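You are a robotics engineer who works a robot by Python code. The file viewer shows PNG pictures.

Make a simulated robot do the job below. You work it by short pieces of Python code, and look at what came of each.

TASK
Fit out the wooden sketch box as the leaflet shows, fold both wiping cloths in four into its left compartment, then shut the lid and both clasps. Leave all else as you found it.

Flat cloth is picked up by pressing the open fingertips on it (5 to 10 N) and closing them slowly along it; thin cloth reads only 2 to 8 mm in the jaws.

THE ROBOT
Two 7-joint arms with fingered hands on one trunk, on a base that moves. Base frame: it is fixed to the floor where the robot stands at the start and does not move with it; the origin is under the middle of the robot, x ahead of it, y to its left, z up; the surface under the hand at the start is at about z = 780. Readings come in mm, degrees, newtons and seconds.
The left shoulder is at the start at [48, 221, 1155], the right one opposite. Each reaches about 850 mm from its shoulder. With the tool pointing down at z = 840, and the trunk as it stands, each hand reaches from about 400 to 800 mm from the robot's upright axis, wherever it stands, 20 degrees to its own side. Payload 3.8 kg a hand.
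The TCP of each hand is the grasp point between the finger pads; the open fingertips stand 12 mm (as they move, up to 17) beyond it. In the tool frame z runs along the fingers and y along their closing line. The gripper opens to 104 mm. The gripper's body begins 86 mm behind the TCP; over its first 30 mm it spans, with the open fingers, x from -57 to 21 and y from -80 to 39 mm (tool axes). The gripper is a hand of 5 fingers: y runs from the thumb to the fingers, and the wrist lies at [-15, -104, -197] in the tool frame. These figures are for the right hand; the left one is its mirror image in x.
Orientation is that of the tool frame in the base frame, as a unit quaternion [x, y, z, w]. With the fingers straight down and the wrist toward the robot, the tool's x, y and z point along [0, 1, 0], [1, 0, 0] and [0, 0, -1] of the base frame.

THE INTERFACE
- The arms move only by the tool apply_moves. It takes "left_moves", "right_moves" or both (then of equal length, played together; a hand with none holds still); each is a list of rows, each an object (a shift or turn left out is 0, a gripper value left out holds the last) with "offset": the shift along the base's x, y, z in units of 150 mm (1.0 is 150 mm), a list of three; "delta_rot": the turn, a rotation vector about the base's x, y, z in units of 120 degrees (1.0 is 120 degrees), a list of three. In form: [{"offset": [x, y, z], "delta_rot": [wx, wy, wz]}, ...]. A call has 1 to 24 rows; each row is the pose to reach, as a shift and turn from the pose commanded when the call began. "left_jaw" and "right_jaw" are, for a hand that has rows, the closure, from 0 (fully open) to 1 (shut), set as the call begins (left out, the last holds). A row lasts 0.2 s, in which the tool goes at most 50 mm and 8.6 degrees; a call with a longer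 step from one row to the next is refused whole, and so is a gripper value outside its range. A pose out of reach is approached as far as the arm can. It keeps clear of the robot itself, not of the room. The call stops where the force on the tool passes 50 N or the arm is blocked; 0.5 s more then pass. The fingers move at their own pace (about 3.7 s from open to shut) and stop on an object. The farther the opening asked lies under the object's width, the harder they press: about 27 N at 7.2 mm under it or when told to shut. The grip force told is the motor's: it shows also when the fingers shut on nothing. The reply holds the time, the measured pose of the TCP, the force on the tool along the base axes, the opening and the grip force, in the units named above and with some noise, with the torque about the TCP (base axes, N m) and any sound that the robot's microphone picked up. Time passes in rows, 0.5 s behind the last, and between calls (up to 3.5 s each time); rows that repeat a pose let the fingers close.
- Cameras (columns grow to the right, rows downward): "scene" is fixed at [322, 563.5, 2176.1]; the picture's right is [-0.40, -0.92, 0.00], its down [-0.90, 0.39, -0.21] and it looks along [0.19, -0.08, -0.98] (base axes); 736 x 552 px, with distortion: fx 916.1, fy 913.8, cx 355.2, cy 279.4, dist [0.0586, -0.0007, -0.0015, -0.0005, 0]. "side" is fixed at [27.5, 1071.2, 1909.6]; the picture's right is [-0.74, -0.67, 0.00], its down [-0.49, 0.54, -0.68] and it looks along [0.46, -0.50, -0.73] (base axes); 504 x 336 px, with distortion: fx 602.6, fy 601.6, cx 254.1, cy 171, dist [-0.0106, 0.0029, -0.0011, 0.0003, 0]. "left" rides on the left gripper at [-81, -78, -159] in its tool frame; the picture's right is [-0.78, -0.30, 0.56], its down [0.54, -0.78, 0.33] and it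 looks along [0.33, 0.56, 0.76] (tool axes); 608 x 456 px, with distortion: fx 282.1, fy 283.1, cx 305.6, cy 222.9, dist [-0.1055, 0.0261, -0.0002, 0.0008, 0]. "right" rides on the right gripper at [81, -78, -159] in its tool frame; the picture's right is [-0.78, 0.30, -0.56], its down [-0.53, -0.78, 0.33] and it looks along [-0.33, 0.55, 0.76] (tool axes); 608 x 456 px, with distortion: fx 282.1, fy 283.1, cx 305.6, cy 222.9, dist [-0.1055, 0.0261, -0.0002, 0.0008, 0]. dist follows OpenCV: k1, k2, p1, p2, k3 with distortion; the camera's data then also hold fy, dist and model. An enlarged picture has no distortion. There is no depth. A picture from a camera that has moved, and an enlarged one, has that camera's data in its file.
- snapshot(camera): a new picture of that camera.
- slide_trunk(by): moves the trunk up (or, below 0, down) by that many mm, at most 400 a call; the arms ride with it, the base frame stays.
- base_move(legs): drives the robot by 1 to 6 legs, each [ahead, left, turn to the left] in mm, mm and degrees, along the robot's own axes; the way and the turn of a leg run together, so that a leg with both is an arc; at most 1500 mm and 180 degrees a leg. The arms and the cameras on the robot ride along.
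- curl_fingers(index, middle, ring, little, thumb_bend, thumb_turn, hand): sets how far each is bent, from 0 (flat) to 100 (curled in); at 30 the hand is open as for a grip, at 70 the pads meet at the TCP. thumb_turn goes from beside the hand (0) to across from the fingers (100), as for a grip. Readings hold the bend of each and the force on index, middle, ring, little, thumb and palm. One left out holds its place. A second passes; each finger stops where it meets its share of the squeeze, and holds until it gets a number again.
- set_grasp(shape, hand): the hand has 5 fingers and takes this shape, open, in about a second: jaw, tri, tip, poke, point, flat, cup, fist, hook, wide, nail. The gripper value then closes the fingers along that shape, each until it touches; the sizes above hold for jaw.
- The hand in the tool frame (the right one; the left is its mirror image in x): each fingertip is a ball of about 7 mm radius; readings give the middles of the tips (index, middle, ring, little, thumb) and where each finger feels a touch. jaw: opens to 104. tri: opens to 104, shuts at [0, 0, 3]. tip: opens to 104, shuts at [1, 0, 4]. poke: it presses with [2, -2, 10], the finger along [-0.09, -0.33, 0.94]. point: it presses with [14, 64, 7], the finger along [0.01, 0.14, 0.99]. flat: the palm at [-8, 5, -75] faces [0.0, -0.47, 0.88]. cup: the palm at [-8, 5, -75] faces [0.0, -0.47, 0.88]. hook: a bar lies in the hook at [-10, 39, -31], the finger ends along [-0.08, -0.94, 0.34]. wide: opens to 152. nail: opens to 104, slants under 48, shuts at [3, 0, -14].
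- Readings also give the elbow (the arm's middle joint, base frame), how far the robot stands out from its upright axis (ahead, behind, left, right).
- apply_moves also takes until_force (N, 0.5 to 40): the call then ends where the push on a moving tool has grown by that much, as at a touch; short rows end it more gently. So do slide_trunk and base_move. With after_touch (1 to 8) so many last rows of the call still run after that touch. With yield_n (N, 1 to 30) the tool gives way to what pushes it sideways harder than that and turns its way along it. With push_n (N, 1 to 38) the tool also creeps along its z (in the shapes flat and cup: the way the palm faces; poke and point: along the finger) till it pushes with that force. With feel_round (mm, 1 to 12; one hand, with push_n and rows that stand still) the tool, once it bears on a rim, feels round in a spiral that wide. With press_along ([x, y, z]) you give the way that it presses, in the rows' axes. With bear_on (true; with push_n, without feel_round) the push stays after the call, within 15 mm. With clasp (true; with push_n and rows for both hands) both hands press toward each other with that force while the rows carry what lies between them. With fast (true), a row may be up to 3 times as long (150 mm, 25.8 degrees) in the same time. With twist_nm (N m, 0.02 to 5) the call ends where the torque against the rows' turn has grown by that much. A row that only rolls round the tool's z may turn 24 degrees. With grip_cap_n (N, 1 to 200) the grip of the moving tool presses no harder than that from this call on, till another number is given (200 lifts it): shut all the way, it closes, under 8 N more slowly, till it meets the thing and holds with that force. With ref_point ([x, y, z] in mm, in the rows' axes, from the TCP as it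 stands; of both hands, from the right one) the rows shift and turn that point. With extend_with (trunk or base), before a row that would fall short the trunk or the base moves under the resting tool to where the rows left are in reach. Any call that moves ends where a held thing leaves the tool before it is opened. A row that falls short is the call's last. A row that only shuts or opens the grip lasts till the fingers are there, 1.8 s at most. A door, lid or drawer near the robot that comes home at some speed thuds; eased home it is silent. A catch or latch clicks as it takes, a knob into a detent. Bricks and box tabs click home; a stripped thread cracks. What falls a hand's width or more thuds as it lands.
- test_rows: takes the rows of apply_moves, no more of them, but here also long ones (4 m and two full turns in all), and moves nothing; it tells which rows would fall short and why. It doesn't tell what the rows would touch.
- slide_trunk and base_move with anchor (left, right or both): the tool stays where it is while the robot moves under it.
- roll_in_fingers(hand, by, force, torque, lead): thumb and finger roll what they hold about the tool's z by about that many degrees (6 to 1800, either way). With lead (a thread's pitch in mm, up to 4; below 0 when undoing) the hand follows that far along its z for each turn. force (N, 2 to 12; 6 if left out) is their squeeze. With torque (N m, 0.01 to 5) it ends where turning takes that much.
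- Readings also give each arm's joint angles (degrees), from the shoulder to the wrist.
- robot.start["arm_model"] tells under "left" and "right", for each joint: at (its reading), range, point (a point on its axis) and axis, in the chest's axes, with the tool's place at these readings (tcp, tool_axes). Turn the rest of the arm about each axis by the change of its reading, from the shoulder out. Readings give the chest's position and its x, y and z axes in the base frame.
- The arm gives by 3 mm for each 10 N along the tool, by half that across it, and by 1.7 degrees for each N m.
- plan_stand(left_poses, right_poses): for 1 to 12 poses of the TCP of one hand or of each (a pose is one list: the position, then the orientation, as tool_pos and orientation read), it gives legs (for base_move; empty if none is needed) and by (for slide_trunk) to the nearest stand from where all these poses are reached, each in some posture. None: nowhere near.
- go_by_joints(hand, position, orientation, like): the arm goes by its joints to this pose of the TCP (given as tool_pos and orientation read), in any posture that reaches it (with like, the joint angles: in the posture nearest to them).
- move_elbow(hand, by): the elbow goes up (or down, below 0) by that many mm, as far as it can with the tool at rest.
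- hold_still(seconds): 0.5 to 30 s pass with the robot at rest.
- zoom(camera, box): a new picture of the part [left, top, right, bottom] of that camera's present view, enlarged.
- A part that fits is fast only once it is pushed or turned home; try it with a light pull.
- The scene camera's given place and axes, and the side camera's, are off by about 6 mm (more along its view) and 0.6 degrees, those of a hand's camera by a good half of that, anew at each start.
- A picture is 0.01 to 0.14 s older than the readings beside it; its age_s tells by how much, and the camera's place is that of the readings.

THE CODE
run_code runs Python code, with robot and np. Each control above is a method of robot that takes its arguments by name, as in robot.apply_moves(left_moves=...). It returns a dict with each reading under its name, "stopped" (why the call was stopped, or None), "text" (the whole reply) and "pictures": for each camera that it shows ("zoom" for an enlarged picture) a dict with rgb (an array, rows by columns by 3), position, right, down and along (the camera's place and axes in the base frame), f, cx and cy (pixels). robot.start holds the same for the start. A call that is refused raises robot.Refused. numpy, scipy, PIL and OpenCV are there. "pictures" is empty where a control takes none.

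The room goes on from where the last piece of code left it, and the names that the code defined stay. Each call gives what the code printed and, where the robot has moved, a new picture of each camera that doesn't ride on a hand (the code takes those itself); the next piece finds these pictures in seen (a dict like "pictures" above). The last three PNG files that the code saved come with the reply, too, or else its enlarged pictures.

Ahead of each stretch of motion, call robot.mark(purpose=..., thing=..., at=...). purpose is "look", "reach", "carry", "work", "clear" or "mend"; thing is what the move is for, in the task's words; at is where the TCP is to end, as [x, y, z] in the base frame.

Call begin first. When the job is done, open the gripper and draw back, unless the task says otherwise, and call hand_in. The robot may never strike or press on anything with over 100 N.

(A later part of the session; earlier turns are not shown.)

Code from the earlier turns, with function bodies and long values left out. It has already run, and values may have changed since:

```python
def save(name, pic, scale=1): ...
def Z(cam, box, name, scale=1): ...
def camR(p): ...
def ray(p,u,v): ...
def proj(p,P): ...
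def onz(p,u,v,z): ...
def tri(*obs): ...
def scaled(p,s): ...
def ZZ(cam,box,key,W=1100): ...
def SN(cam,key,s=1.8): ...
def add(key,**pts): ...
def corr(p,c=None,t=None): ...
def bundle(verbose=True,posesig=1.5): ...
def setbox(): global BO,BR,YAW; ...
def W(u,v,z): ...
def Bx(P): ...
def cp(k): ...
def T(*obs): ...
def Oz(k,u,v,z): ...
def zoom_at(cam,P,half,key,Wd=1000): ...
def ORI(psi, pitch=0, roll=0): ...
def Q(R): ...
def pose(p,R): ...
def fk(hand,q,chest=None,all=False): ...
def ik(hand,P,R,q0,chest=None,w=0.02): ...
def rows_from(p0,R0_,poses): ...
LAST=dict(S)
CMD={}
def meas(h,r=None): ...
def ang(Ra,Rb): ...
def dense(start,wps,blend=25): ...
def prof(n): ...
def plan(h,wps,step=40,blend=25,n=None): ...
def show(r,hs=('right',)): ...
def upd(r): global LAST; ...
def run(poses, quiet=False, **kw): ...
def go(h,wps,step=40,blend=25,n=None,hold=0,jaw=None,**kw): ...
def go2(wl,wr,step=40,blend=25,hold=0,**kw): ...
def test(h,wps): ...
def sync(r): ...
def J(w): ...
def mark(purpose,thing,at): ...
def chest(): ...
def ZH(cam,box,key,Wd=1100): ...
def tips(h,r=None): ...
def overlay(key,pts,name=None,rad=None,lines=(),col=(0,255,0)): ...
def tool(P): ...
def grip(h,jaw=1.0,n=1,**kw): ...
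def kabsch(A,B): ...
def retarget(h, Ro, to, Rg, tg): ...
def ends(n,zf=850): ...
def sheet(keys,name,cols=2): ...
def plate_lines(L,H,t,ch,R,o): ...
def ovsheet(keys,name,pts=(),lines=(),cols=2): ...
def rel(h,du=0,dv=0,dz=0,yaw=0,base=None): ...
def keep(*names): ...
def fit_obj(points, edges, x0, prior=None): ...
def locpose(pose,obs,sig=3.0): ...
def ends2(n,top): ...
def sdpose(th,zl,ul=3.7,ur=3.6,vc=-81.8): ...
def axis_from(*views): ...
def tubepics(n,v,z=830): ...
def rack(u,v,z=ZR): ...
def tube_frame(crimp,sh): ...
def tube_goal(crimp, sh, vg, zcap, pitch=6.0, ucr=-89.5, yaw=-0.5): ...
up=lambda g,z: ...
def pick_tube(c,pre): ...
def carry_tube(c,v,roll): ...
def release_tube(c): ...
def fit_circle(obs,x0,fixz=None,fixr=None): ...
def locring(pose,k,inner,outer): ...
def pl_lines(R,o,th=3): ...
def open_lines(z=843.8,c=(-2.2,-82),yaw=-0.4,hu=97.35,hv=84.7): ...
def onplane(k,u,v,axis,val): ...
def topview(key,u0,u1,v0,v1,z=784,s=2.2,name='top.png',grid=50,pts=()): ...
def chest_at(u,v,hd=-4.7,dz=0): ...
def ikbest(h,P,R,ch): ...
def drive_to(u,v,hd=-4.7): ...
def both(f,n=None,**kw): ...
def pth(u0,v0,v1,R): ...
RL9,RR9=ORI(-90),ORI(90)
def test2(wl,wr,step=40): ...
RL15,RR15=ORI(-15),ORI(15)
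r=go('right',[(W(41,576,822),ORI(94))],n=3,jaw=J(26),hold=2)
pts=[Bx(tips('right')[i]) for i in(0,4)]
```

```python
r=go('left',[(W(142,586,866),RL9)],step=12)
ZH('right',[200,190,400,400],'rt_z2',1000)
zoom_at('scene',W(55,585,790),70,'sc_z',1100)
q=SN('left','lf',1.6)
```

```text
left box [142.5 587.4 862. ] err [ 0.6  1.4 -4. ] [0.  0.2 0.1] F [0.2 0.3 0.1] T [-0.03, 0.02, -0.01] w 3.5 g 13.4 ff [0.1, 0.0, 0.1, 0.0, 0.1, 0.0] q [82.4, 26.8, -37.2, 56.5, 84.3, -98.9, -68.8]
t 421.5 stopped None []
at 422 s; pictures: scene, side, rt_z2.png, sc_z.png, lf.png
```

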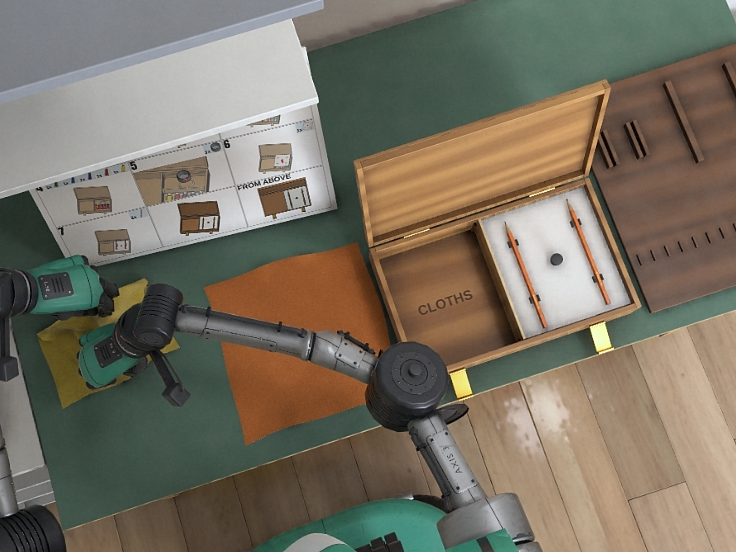

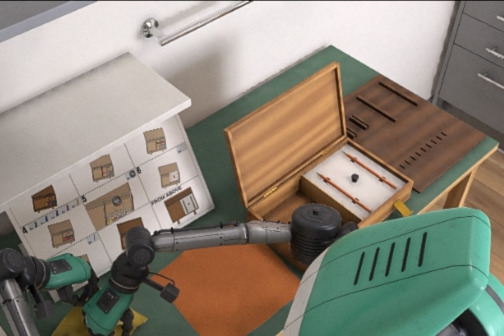

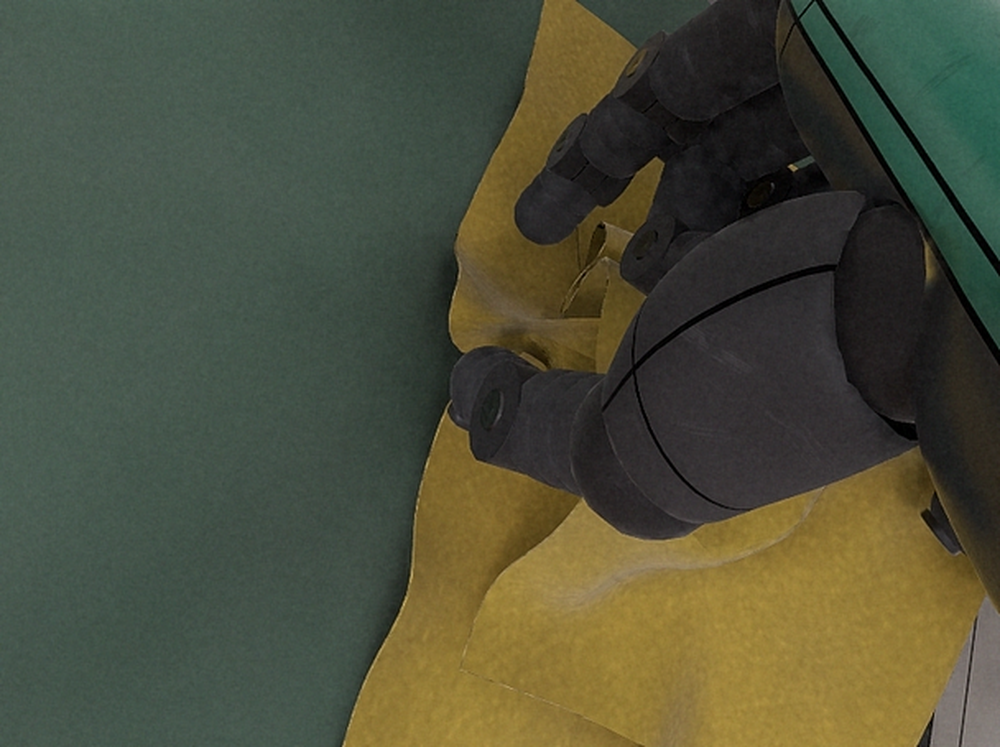

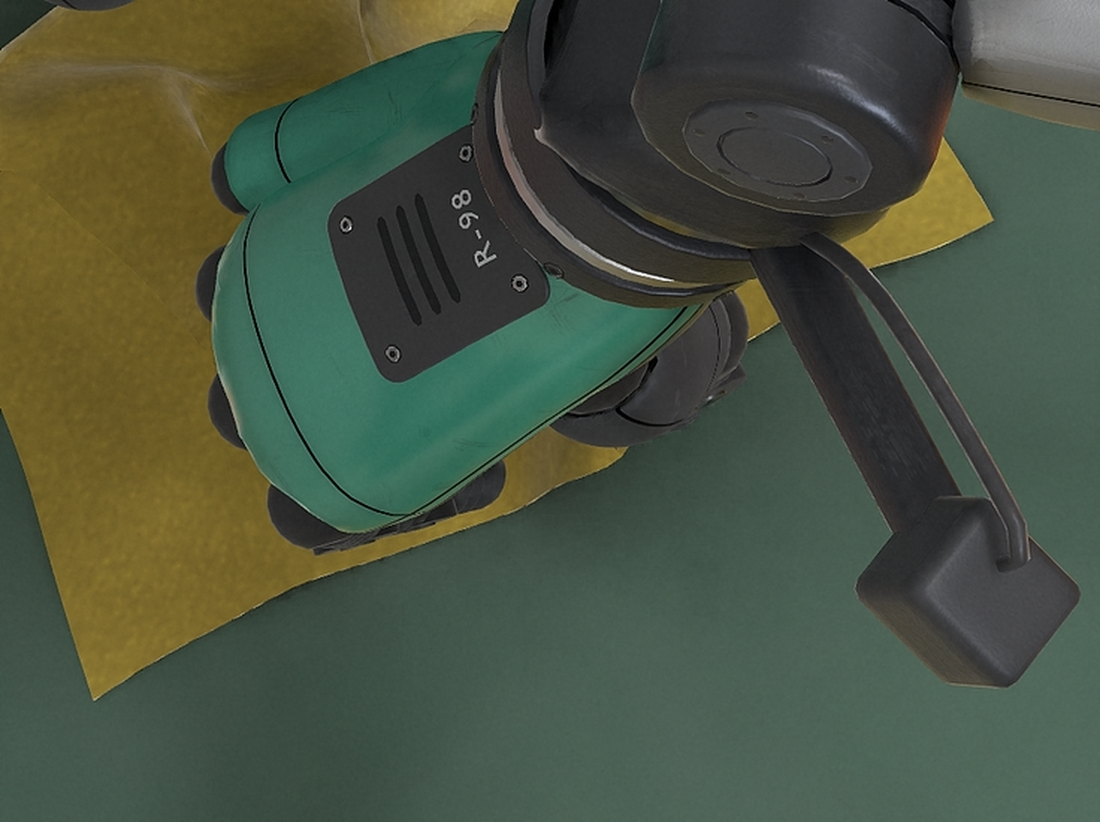

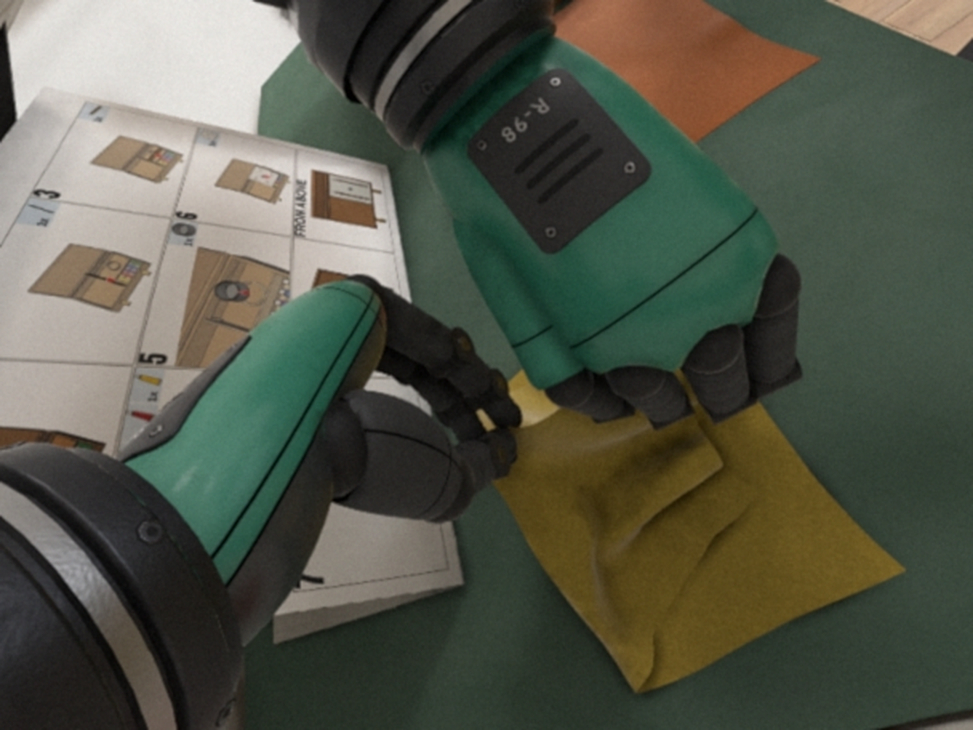

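```python
pts=[Bx(tips('right')[i]) for i in(0,4)]
ZH('right',[240,215,380,335],'rt_z3',1100)
a=topview('rt_z3',20,110,540,640,z=784,s=9,name='t1.png',grid=10,pts=pts)
b=topview('lf',0,170,480,720,z=790,s=4,name='t2.png',grid=20,pts=pts)
print(Oz('sc_z',93,700,781),Oz('sc_z',993,222,781))
```

```text
[ 32.8 685.5 781. ] [ 65.7 494.5 781. ]
at 422 s; pictures: rt_z3.png, t1.png, t2.png
```

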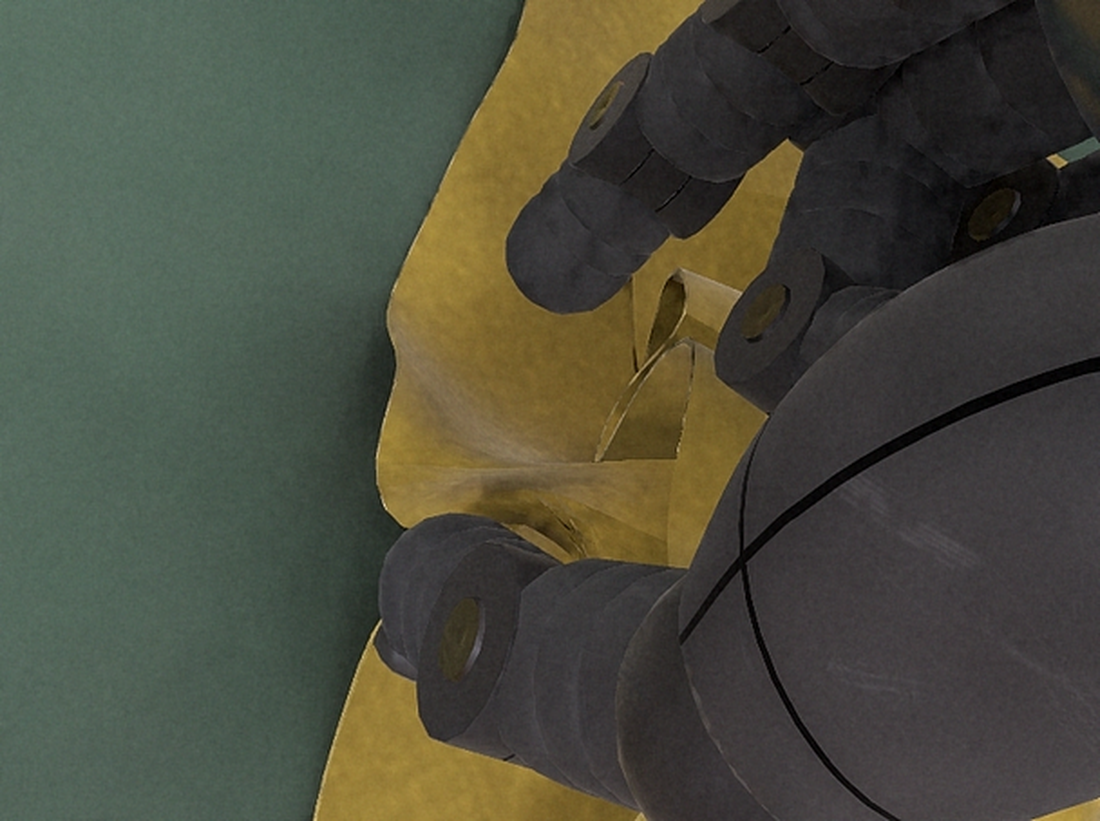

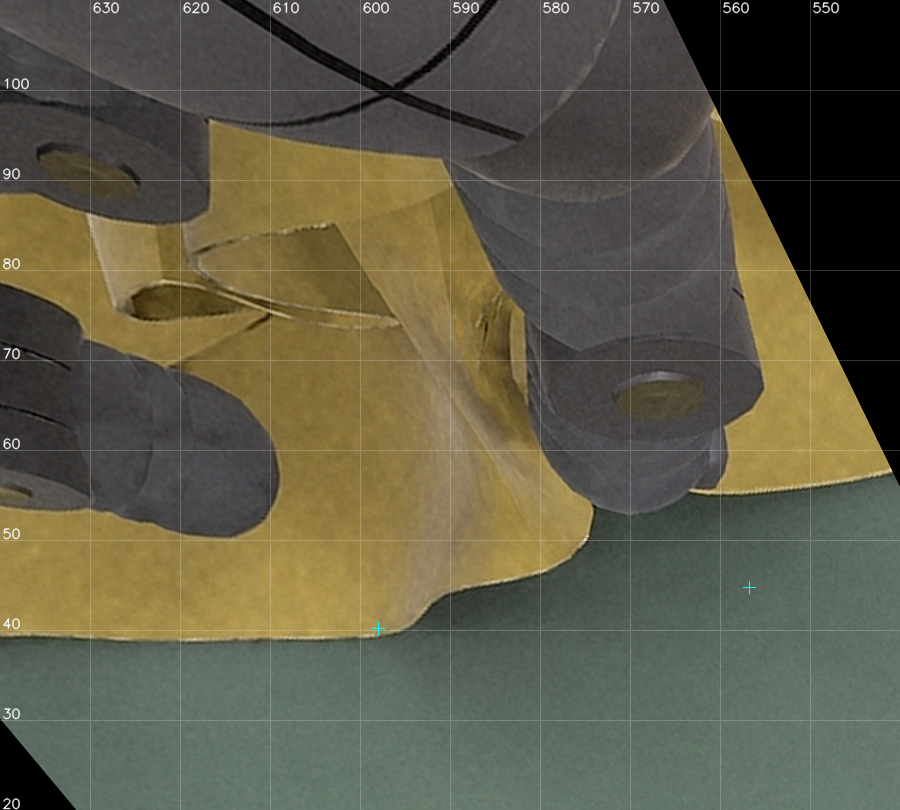

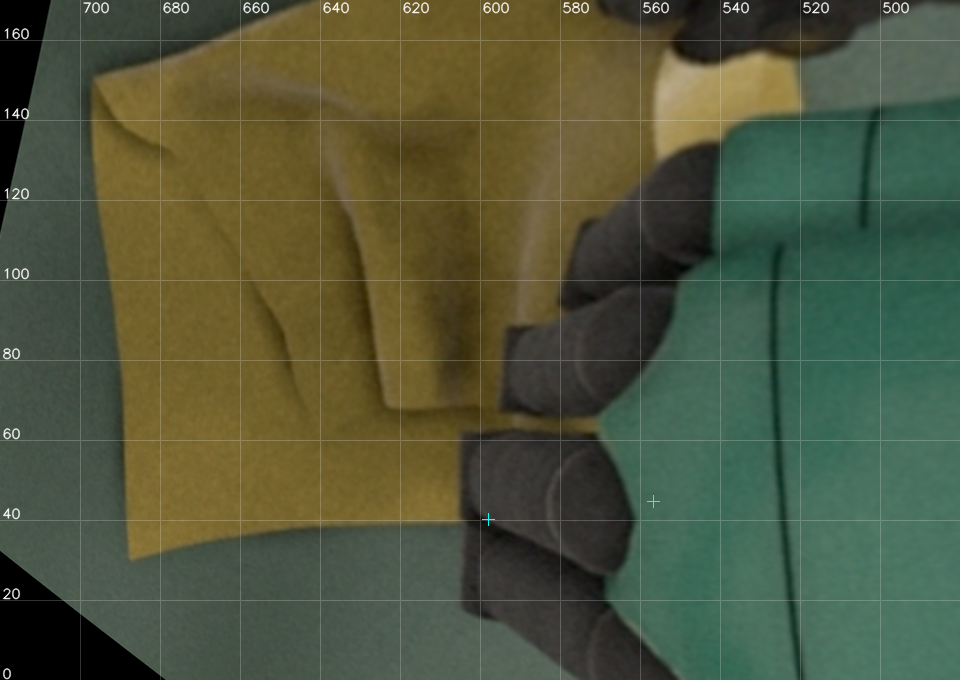

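```python
R110=ORI(108)
r=robot.set_grasp(shape='tri',hand='right'); upd(r)
r=go('right',[(W(52,582,818),ORI(104))],n=4,jaw=J(26),hold=2)
r=go('right',[(W(56.5,583,801),R110)],step=8)
pts=[Bx(tips('right')[i]) for i in(0,1,4)]; print(np.round(pts,1))
ZH('right',[240,215,380,335],'rt_z3',1100)
```

```text
right box [ 52.6 582.7 814.9] err [ 0.7  0.6 -3.1] [ 0.1  0.1 -0. ] F [ 0.1  0.1 -0.2] T [-0.01, 0.02, -0.01] w 29.6 g 4.9 ff [0.0, 0.0, 0.1, 0.1, 0.1, 0.1] q [94.3, -6.1, -76.8, 49.0, 101.9, -70.3, -54.3]
t 424.3 stopped None []
right box [ 57.7 583.9 798.4] err [ 1.3  0.8 -2.6] [ 0.1  0.1 -0.3] F [-0.1  0.  -0.3] T [0.0, 0.0, -0.02] w 26.5 g 0.2 ff [0.0, 0.1, 0.1, 0.1, 0.0, 0.0] q [96.6, -9.5, -84.1, 40.7, 111.8, -69.6, -63.6]
t 426.3 stopped None []
[[ 43.3 600.3 794.7]
 [ 60.1 605.3 794.5]
 [ 63.8 563.7 795.2]]
at 426 s; pictures: scene, side, rt_z3.png
```

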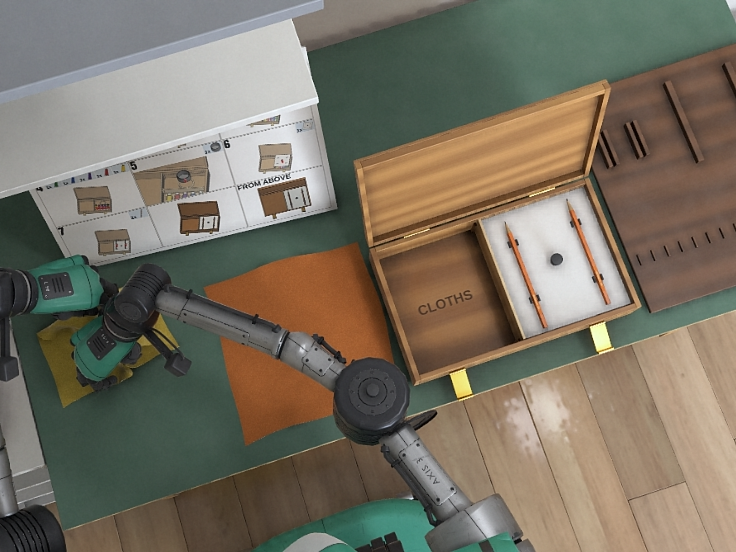

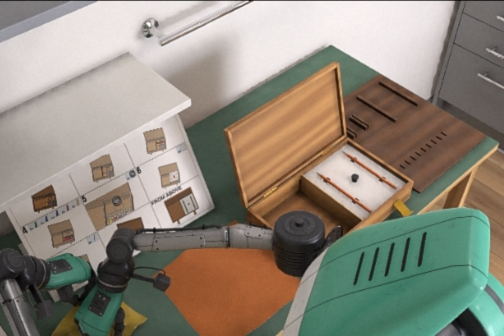

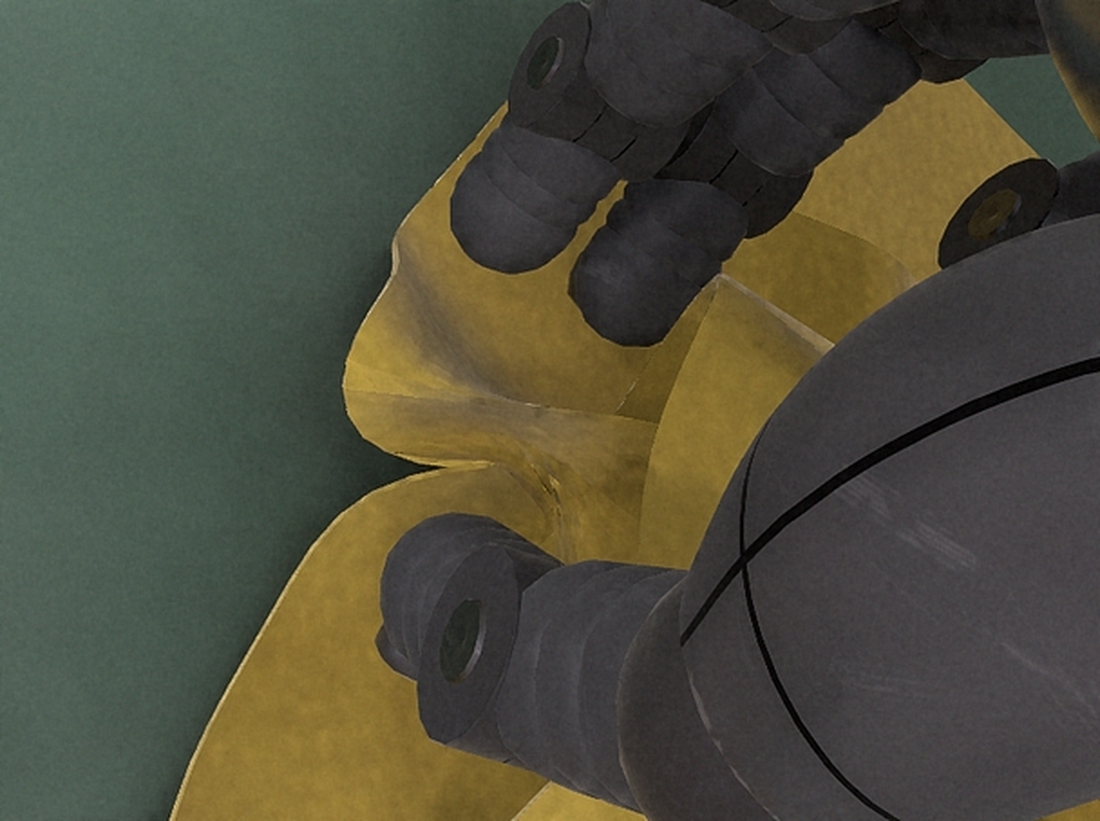

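```python
r=run({'right':[CMD['right']]*4},push_n=4)
r=run({'right':[CMD['right']]*7},push_n=4,right_jaw=1.0,grip_cap_n=7.5); print(r['right_fingertips'])
ZH('right',[240,215,380,335],'rt_z3',1100)
```

```text
right box [ 57.6 583.6 792.6] err [0. 0. 0.] [0. 0. 0.] F [ 0.  -0.1  1. ] T [-0.02, 0.01, -0.01] w 26.5 g 0.0 ff [0.1, 0.0, 0.1, 0.0, 0.1, 0.0] q [96.0, -9.8, -84.1, 40.2, 111.5, -69.3, -64.1]
t 427.6 stopped None []
right box [ 57.5 583.4 793.5] err [0. 0. 0.] [0. 0. 0.] F [-0.2 -1.   4.5] T [-0.03, 0.02, -0.01] w 0.0 g 7.0 ff [0.0, 0.1, 0.1, 0.1, 0.0, 0.0] q [96.0, -9.6, -83.9, 40.5, 111.2, -69.4, -64.2]
t 430.9 stopped None []
[[8.9, 5.9, 5.2], [-8.3, 4.3, 5.1], [-24.8, -4.9, -65.7], [-37.3, -5.8, -70.0], [0.0, -10.3, 4.8]]
at 431 s; pictures: scene, side, rt_z3.png
```

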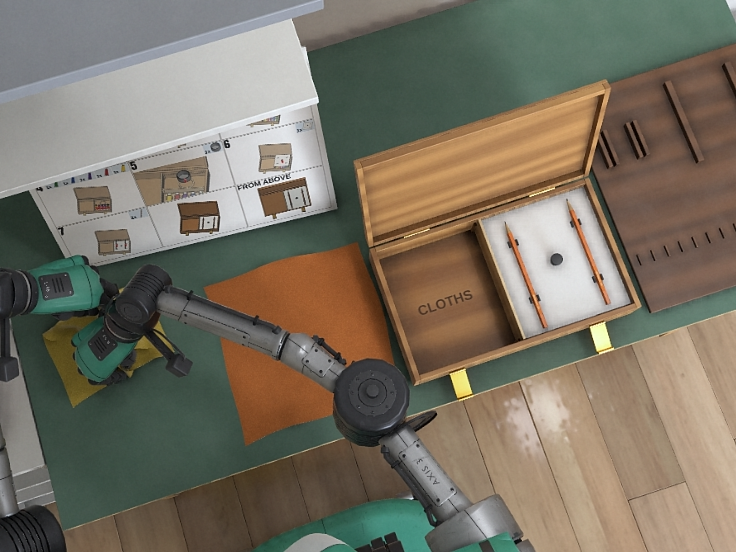

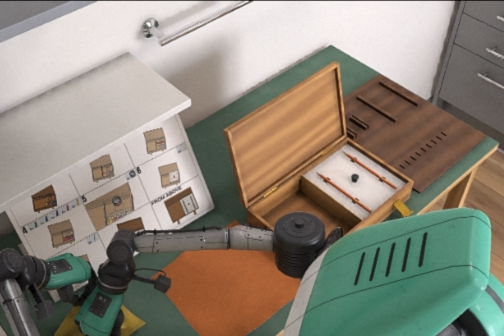

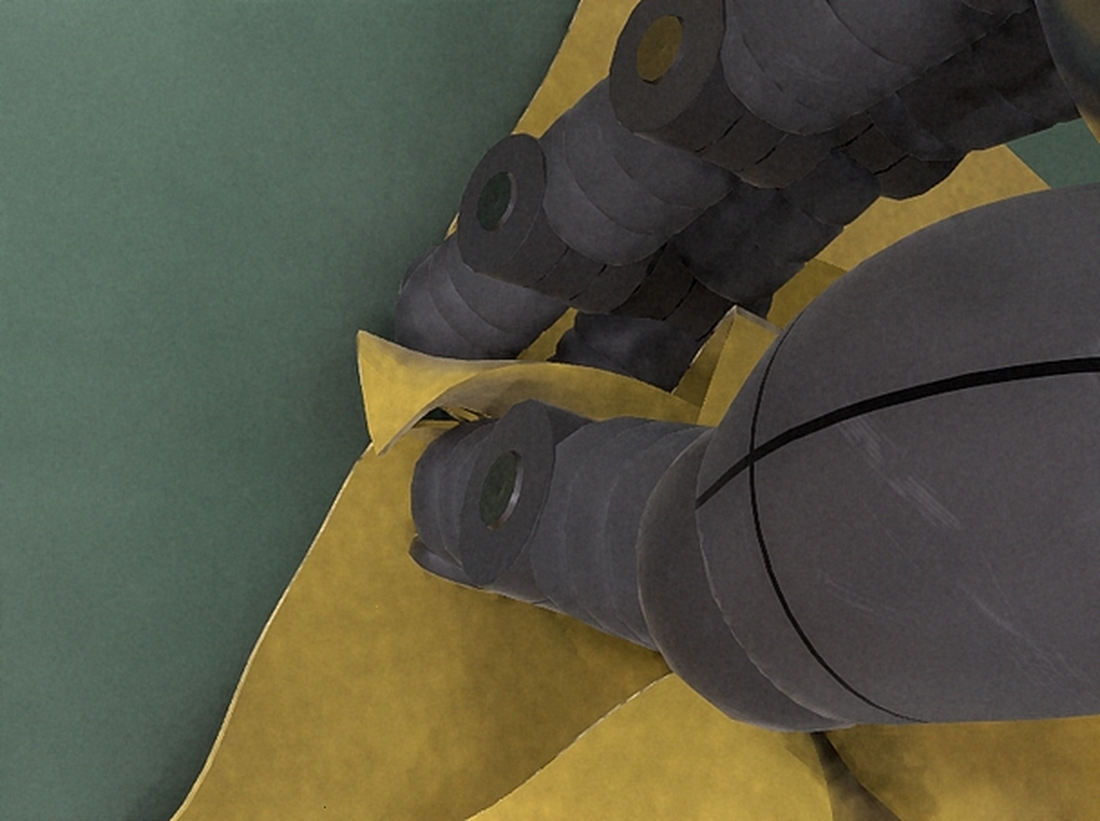

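```python
mark('carry','yellow cloth',W(10,560,960))
wl=[(W(140,586,880),RL9),(W(130,580,920),RL9),(W(112,565,962),RL9)]
wr=[(W(43,584,840),ORI(100)),(W(27,580,910),ORI(93)),(W(8,565,962),RR9)]
test2(wl,wr,22)
r=go2(wl,wr,step=22,grip_cap_n=16); print(r['left_fingertips'],r['right_fingertips'])
q=SN('right','rt',1.6); q=SN('left','lf',1.6)
zoom_at('side',W(60,565,880),70,'sd_z',1000)
```

```text
dist [111. 109. 107. 105. 103. 101. 101. 102. 103. 104.]
every row is in reach
left fingertips at the last pose, as now bent (base frame): [[658.0, 807.0, 955.0], [676.0, 808.0, 957.0], [693.0, 817.0, 1025.0], [705.0, 817.0, 1029.0], [667.0, 819.0, 958.0]]
right fingertips at the last pose, as now bent (base frame): [[555.0, 829.0, 955.0], [573.0, 826.0, 955.0], [588.0, 816.0, 1025.0], [600.0, 815.0, 1030.0], [563.0, 813.0, 955.0]]
left box [111.3 565.9 959.1] err [-0.7  1.  -2.9] [0.  0.3 0.1] F [-3.   0.3  1.3] T [0.0, 0.08, -0.01] w 1.2 g 15.8 ff [0.1, 0.0, 0.0, 0.0, 0.0, 0.1] q [87.5, 27.3, -34.1, 66.3, 87.3, -106.3, -55.6]
right box [  8.2 564.9 959.9] err [ 0.2 -0.2 -2.1] [0.5 0.2 0.3] F [ 3.1 -0.2 -1.6] T [0.01, 0.05, 0.0] w 0.0 g 16.1 ff [0.0, 0.1, 0.1, 0.1, 0.0, 0.0] q [112.4, 7.3, -81.6, 75.0, 108.8, -66.1, -22.5]
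t 433.3 stopped None []
[[-10.1, 8.3, 4.1], [9.3, 5.8, 3.0], [25.1, -5.1, -66.8], [37.4, -5.1, -69.9], [-2.0, -3.1, 0.8]] [[10.1, 6.1, 5.1], [-10.4, 3.6, 4.9], [-24.8, -3.5, -65.6], [-37.3, -5.8, -70.0], [-0.1, -8.2, 4.4]]
at 434 s; pictures: scene, side, rt.png, lf.png, sd_z.png
```

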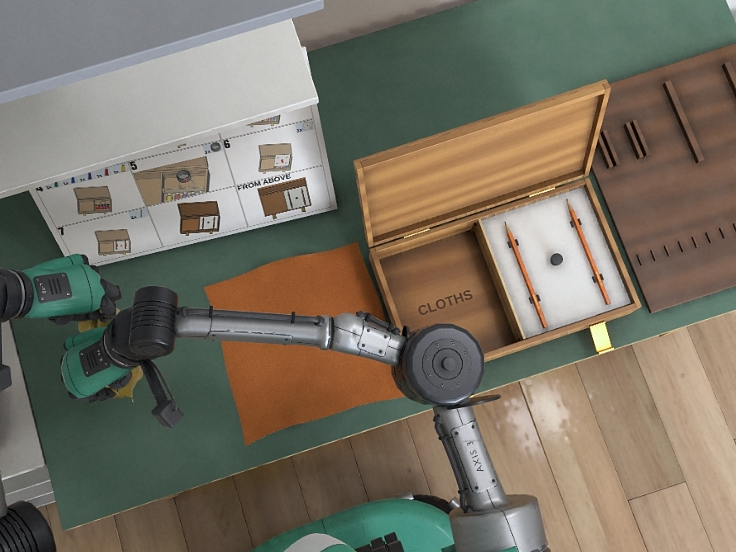

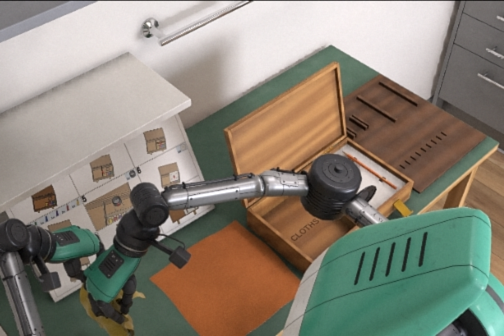

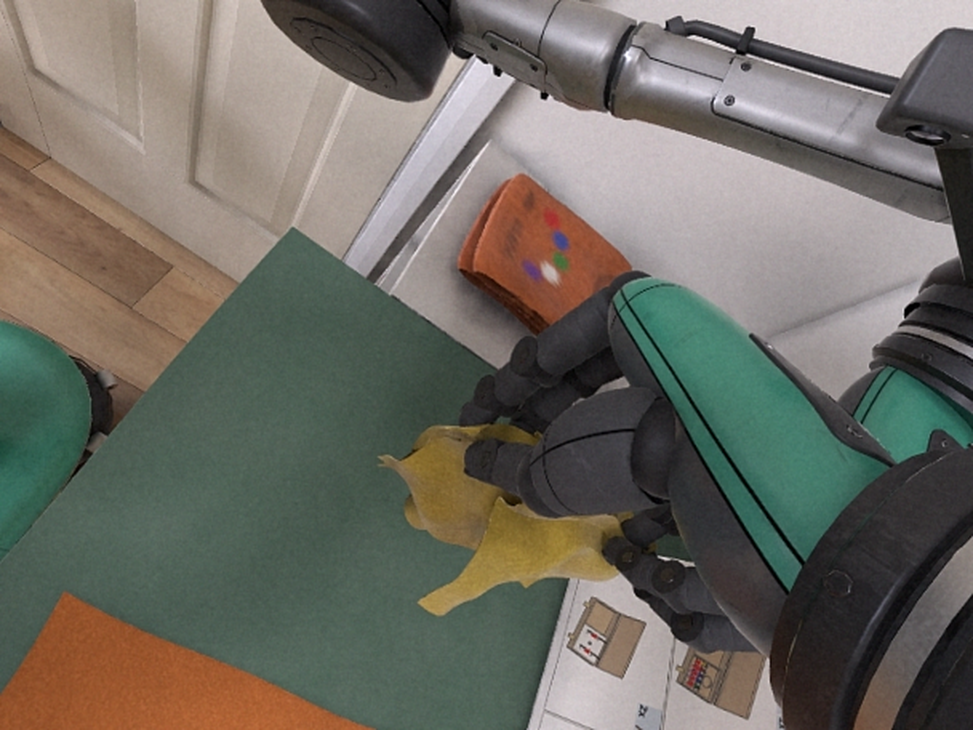

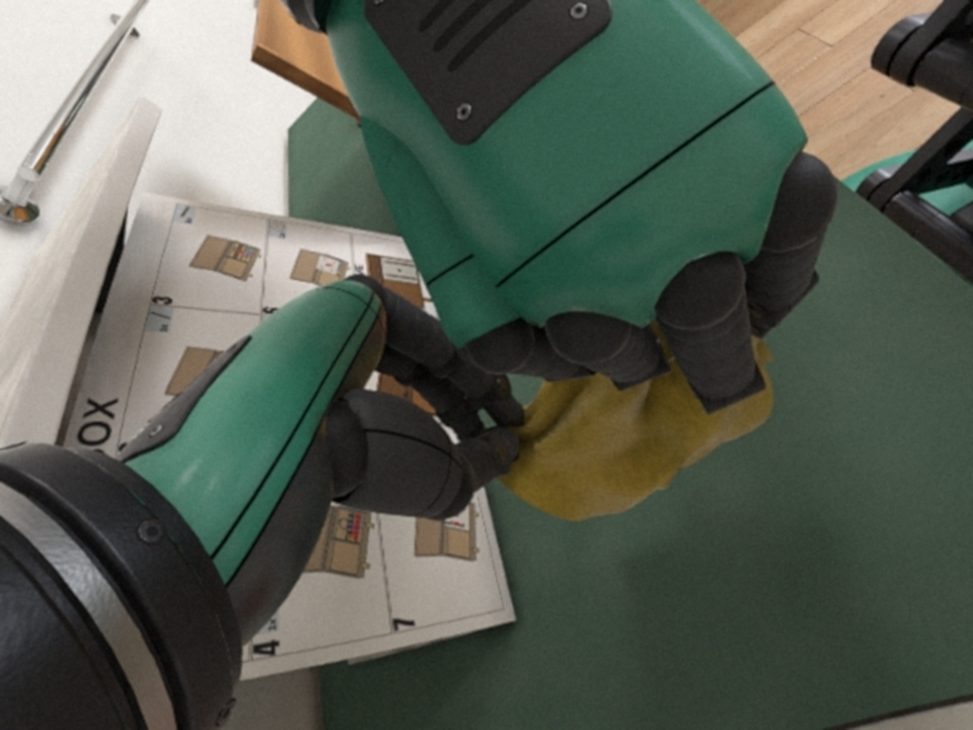

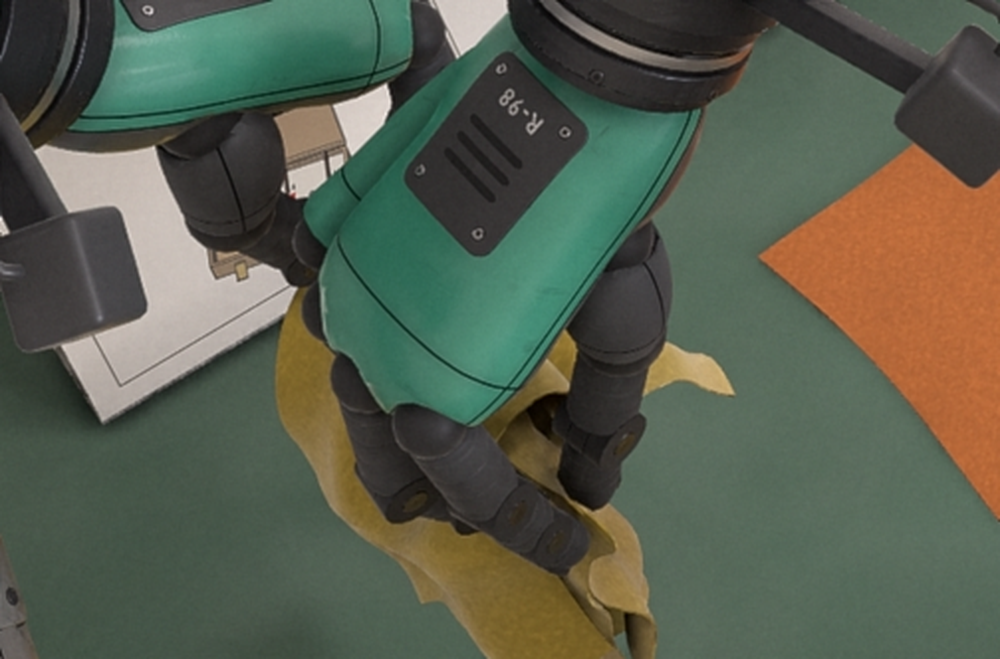

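```python
ZH('right',[200,220,430,410],'rt_z',1000)
ZH('left',[290,180,510,350],'lf_z',1000)
zoom_at('scene',W(50,555,880),70,'sc_z',1000)
print(LAST['chest position'],LAST['stands out'])
for bv in(100,130,160):
  for dz in(0,60):
    ch=chest_at(-488,bv,-4.3,dz)
    out=[]
    for h,P,R in[('left',W(30,60,1000),RL9),('right',W(-70,60,1000),RR9),('left',W(30,20,925),RL9),('right',W(-70,20,925),RR9),('left',W(30,135,825),RL9),('right',W(-70,135,825),RR9)]:
        q,e=ikbest(h,P,R,ch); out.append((list(np.round(q).astype(int)),round(e,1)))
    print(bv,dz); [print('  ',[int(x) for x in o[0]],o[1]) for o in out]
```

```text
[95.9, 689.1, 1060.2] [680.0, 360.0, 410.0, 320.0]
100 0
   [89, 10, -41, 83, 83, -99, -26] 0.0
   [113, 49, -73, 114, 118, -74, -21] 0.0
   [81, 8, -45, 84, 76, -92, -28] 0.0
   [107, 59, -79, 120, 115, -67, -30] 0.0
   [65, 26, -41, 95, 78, -89, -40] 0.0
   [101, 39, -91, 115, 96, -52, -17] 0.0
100 60
   [81, 13, -42, 88, 80, -95, -29] 0.0
   [108, 52, -79, 118, 113, -67, -23] 0.0
   [75, 9, -47, 86, 73, -88, -31] 0.0
   [102, 60, -85, 122, 109, -61, -32] 0.0
   [60, 26, -43, 93, 76, -83, -45] 0.0
   [96, 38, -96, 113, 91, -47, -19] 0.0
130 0
   [90, 6, -42, 80, 81, -98, -26] 0.0
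   [112, 54, -73, 115, 120, -75, -25] 0.0
   [83, 3, -47, 80, 75, -91, -28] 0.0
   [106, 64, -79, 121, 117, -69, -34] 0.0
   [66, 22, -43, 93, 76, -88, -38] 0.0
   [101, 45, -90, 118, 98, -53, -21] 0.0
130 60
   [83, 9, -44, 84, 78, -94, -28] 0.0
   [108, 57, -78, 119, 115, -69, -27] 0.0
   [76, 5, -49, 82, 71, -86, -30] 0.0
   [102, 66, -85, 122, 112, -62, -37] 0.0
   [61, 22, -45, 91, 74, -82, -43] 0.0
   [96, 44, -95, 115, 93, -47, -23] 0.0
160 0
   [92, 2, -44, 76, 79, -96, -25] 0.0
   [112, 59, -72, 116, 122, -77, -29] 0.0
   [85, -1, -48, 75, 73, -89, -27] 0.0
   [107, 69, -79, 121, 120, -71, -39] 0.0
   [68, 18, -45, 91, 74, -87, -36] 0.0
   [100, 50, -90, 120, 101, -54, -25] 0.0
160 60
   [84, 4, -46, 81, 76, -92, -27] 0.0
   [108, 62, -78, 120, 118, -70, -32] 0.0
   [78, 1, -51, 77, 70, -85, -30] 0.0
   [102, 70, -85, 122, 115, -64, -43] 0.0
   [63, 18, -47, 89, 72, -81, -41] 0.0
   [96, 49, -95, 117, 95, -48, -28] 0.0
at 434 s; pictures: rt_z.png, lf_z.png, sc_z.png
```

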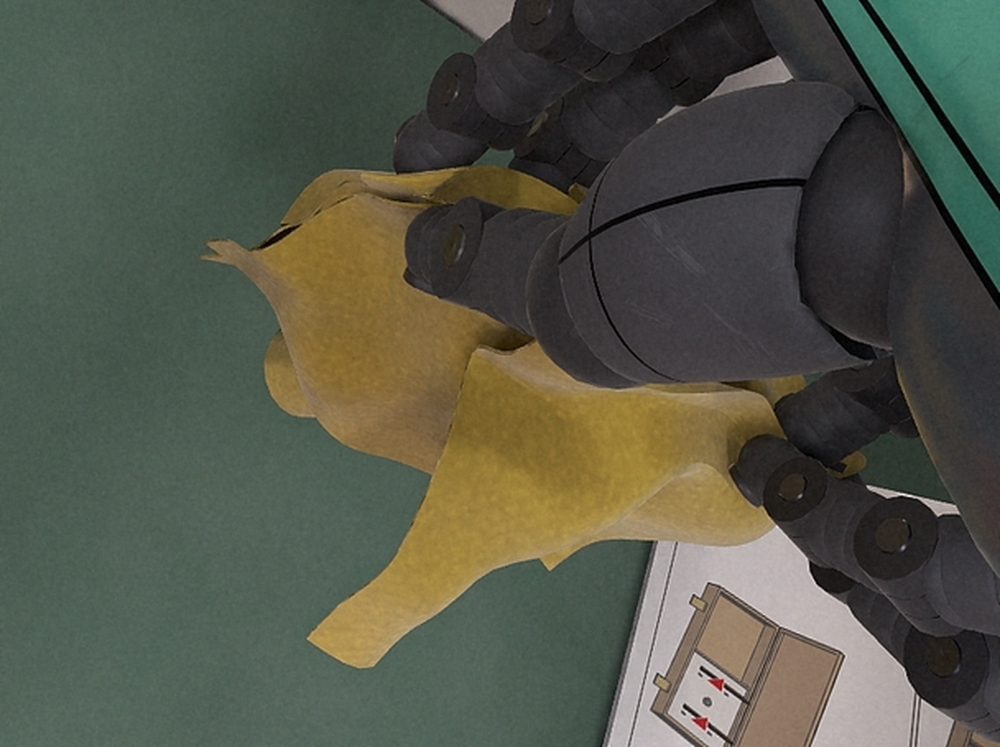

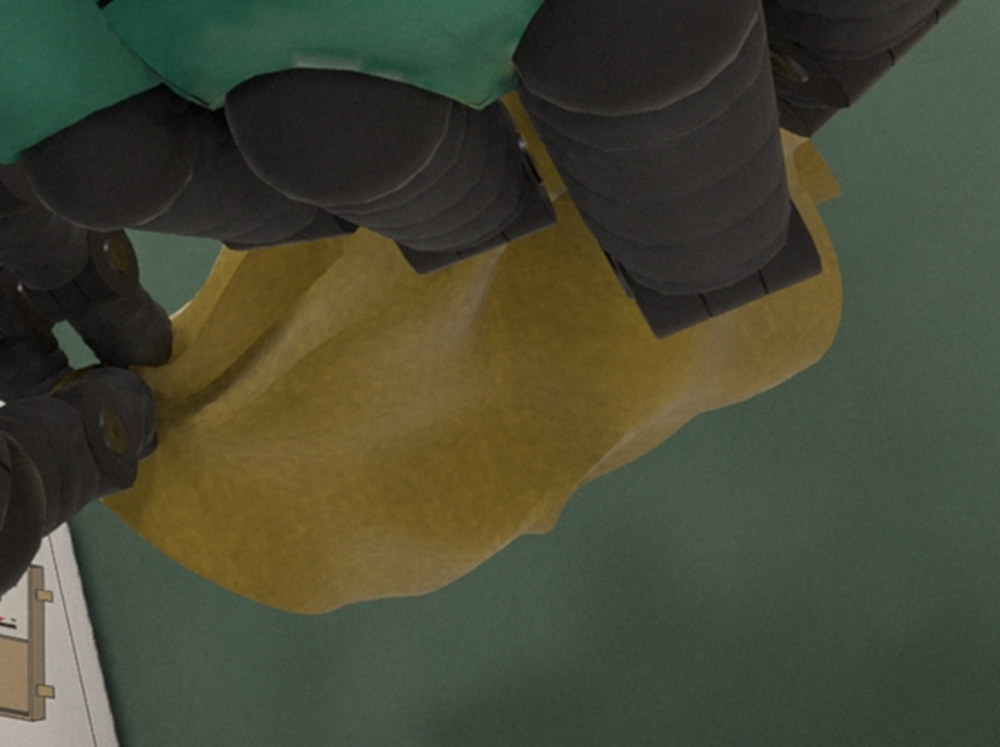

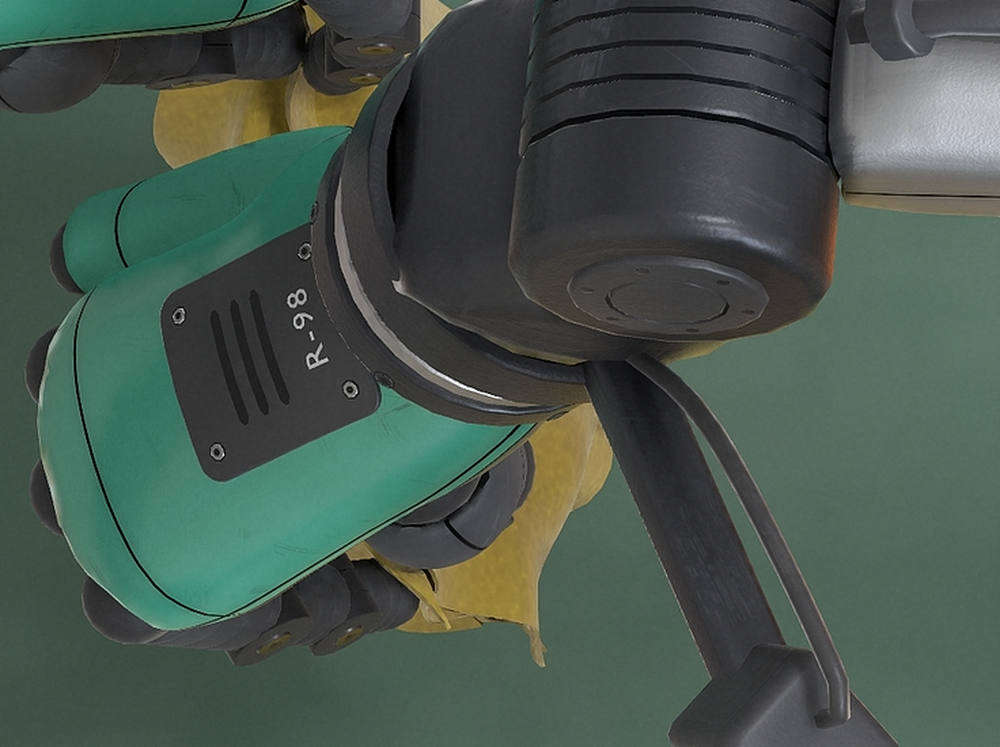

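```python
for bv in(200,230,260):
    ch=chest_at(-488,bv,-4.3,0)
    out=[]
    for h,P,R in[('left',W(30,60,1000),RL9),('right',W(-70,60,1000),RR9),('left',W(30,20,925),RL9),('right',W(-70,20,925),RR9),('left',W(30,135,825),RL9),('right',W(-70,135,825),RR9),('right',W(0,222,793),ORI(30)),('left',W(0,420,793),RL15),('right',W(-70,270,950),ORI(20)),('left',W(-70,470,950),RL15),('left',W(130,360,795),RL9),('right',W(20,360,795),RR9)]:
        q,e=ikbest(h,P,R,ch); out.append((h,list(np.round(q).astype(int)),round(e,1)))
    print(bv); [print('  ',o[0],[int(x) for x in o[1]],o[2]) for o in out]
```

```text
200
   left [94, -4, -45, 70, 77, -94, -25] 0.0
   right [112, 65, -72, 116, 125, -80, -34] 0.0
   left [87, -7, -50, 68, 72, -86, -28] 0.0
   right [107, 75, -80, 120, 123, -74, -45] 0.0
   left [70, 12, -48, 87, 72, -85, -34] 0.0
   right [100, 58, -89, 121, 104, -56, -32] 0.0
   right [89, 35, -85, 117, 47, -70, 56] 0.0
   left [23, 24, -1, 129, 30, -95, 4] 0.0
   right [118, 23, -83, 121, 70, -87, 80] 0.0
   left [38, 43, 13, 138, 62, -115, 19] 0.0
   left [73, 26, -38, 63, 82, -92, -68] 0.0
   right [98, 9, -91, 76, 101, -53, -28] 0.0
230
   left [96, -8, -46, 64, 76, -92, -26] 0.0
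   right [112, 69, -72, 115, 127, -82, -38] 0.0
   left [89, -12, -51, 61, 71, -84, -29] 0.0
   right [108, 79, -80, 118, 124, -76, -50] 0.0
   left [71, 8, -50, 83, 70, -84, -33] 0.0
   right [99, 63, -89, 122, 107, -57, -37] 0.0
   right [89, 41, -84, 120, 48, -68, 54] 0.0
   left [25, 26, -8, 130, 28, -94, 11] 0.0
   right [117, 29, -82, 126, 71, -87, 78] 0.0
   left [42, 43, 6, 140, 61, -115, 25] 0.0
   left [74, 24, -39, 63, 81, -91, -65] 0.0
   right [98, 15, -91, 81, 101, -53, -29] 0.0
260
   left [99, -13, -47, 57, 75, -89, -27] 0.0
   right [112, 73, -73, 114, 128, -84, -43] 0.0
   left [92, -18, -51, 53, 71, -82, -30] 0.0
   right [108, 82, -81, 116, 126, -79, -55] 0.0
   left [73, 4, -51, 79, 69, -82, -33] 0.0
   right [99, 68, -88, 122, 110, -59, -42] 0.0
   right [88, 47, -84, 123, 49, -66, 51] 0.0
   left [28, 27, -15, 129, 26, -94, 17] 0.0
   right [116, 36, -81, 130, 71, -86, 75] 0.0
   left [47, 42, -2, 141, 59, -115, 31] 0.0
   left [74, 21, -41, 63, 80, -89, -63] 0.0
   right [98, 20, -90, 86, 101, -53, -30] 0.0
at 434 s; pictures: none, as the robot has not moved
```

```python
mark('carry','yellow cloth',W(8,395,960))
r=drive_to(-492,225,hd=-4.3)
q=SN('right','rt',1.6); q=SN('left','lf',1.6)
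```

```text
leg [  -4.7 -170.2   -0.1]
base [-494.   220.4    0. ] -4.1 None
left box [108.6 392.4 959.4] err [0. 0. 0.] [0. 0. 0.] F [-3.2  0.6  1.1] T [-0.05, 0.02, 0.01] w 1.2 g 16.5 ff [0.1, 0.0, 0.1, 0.1, 0.0, 0.1] q [87.5, 27.3, -34.1, 66.3, 87.3, -106.3, -55.6]
right box [  5.3 392.1 959.6] err [0. 0. 0.] [0. 0. 0.] F [ 2.8 -0.2 -1.6] T [0.01, 0.02, -0.02] w 0.0 g 16.3 ff [0.1, 0.1, 0.0, 0.1, 0.0, 0.0] q [112.6, 7.1, -81.8, 75.0, 108.6, -66.2, -22.3]
t 436.0 stopped None []
at 436 s; pictures: scene, side, rt.png, lf.png
```

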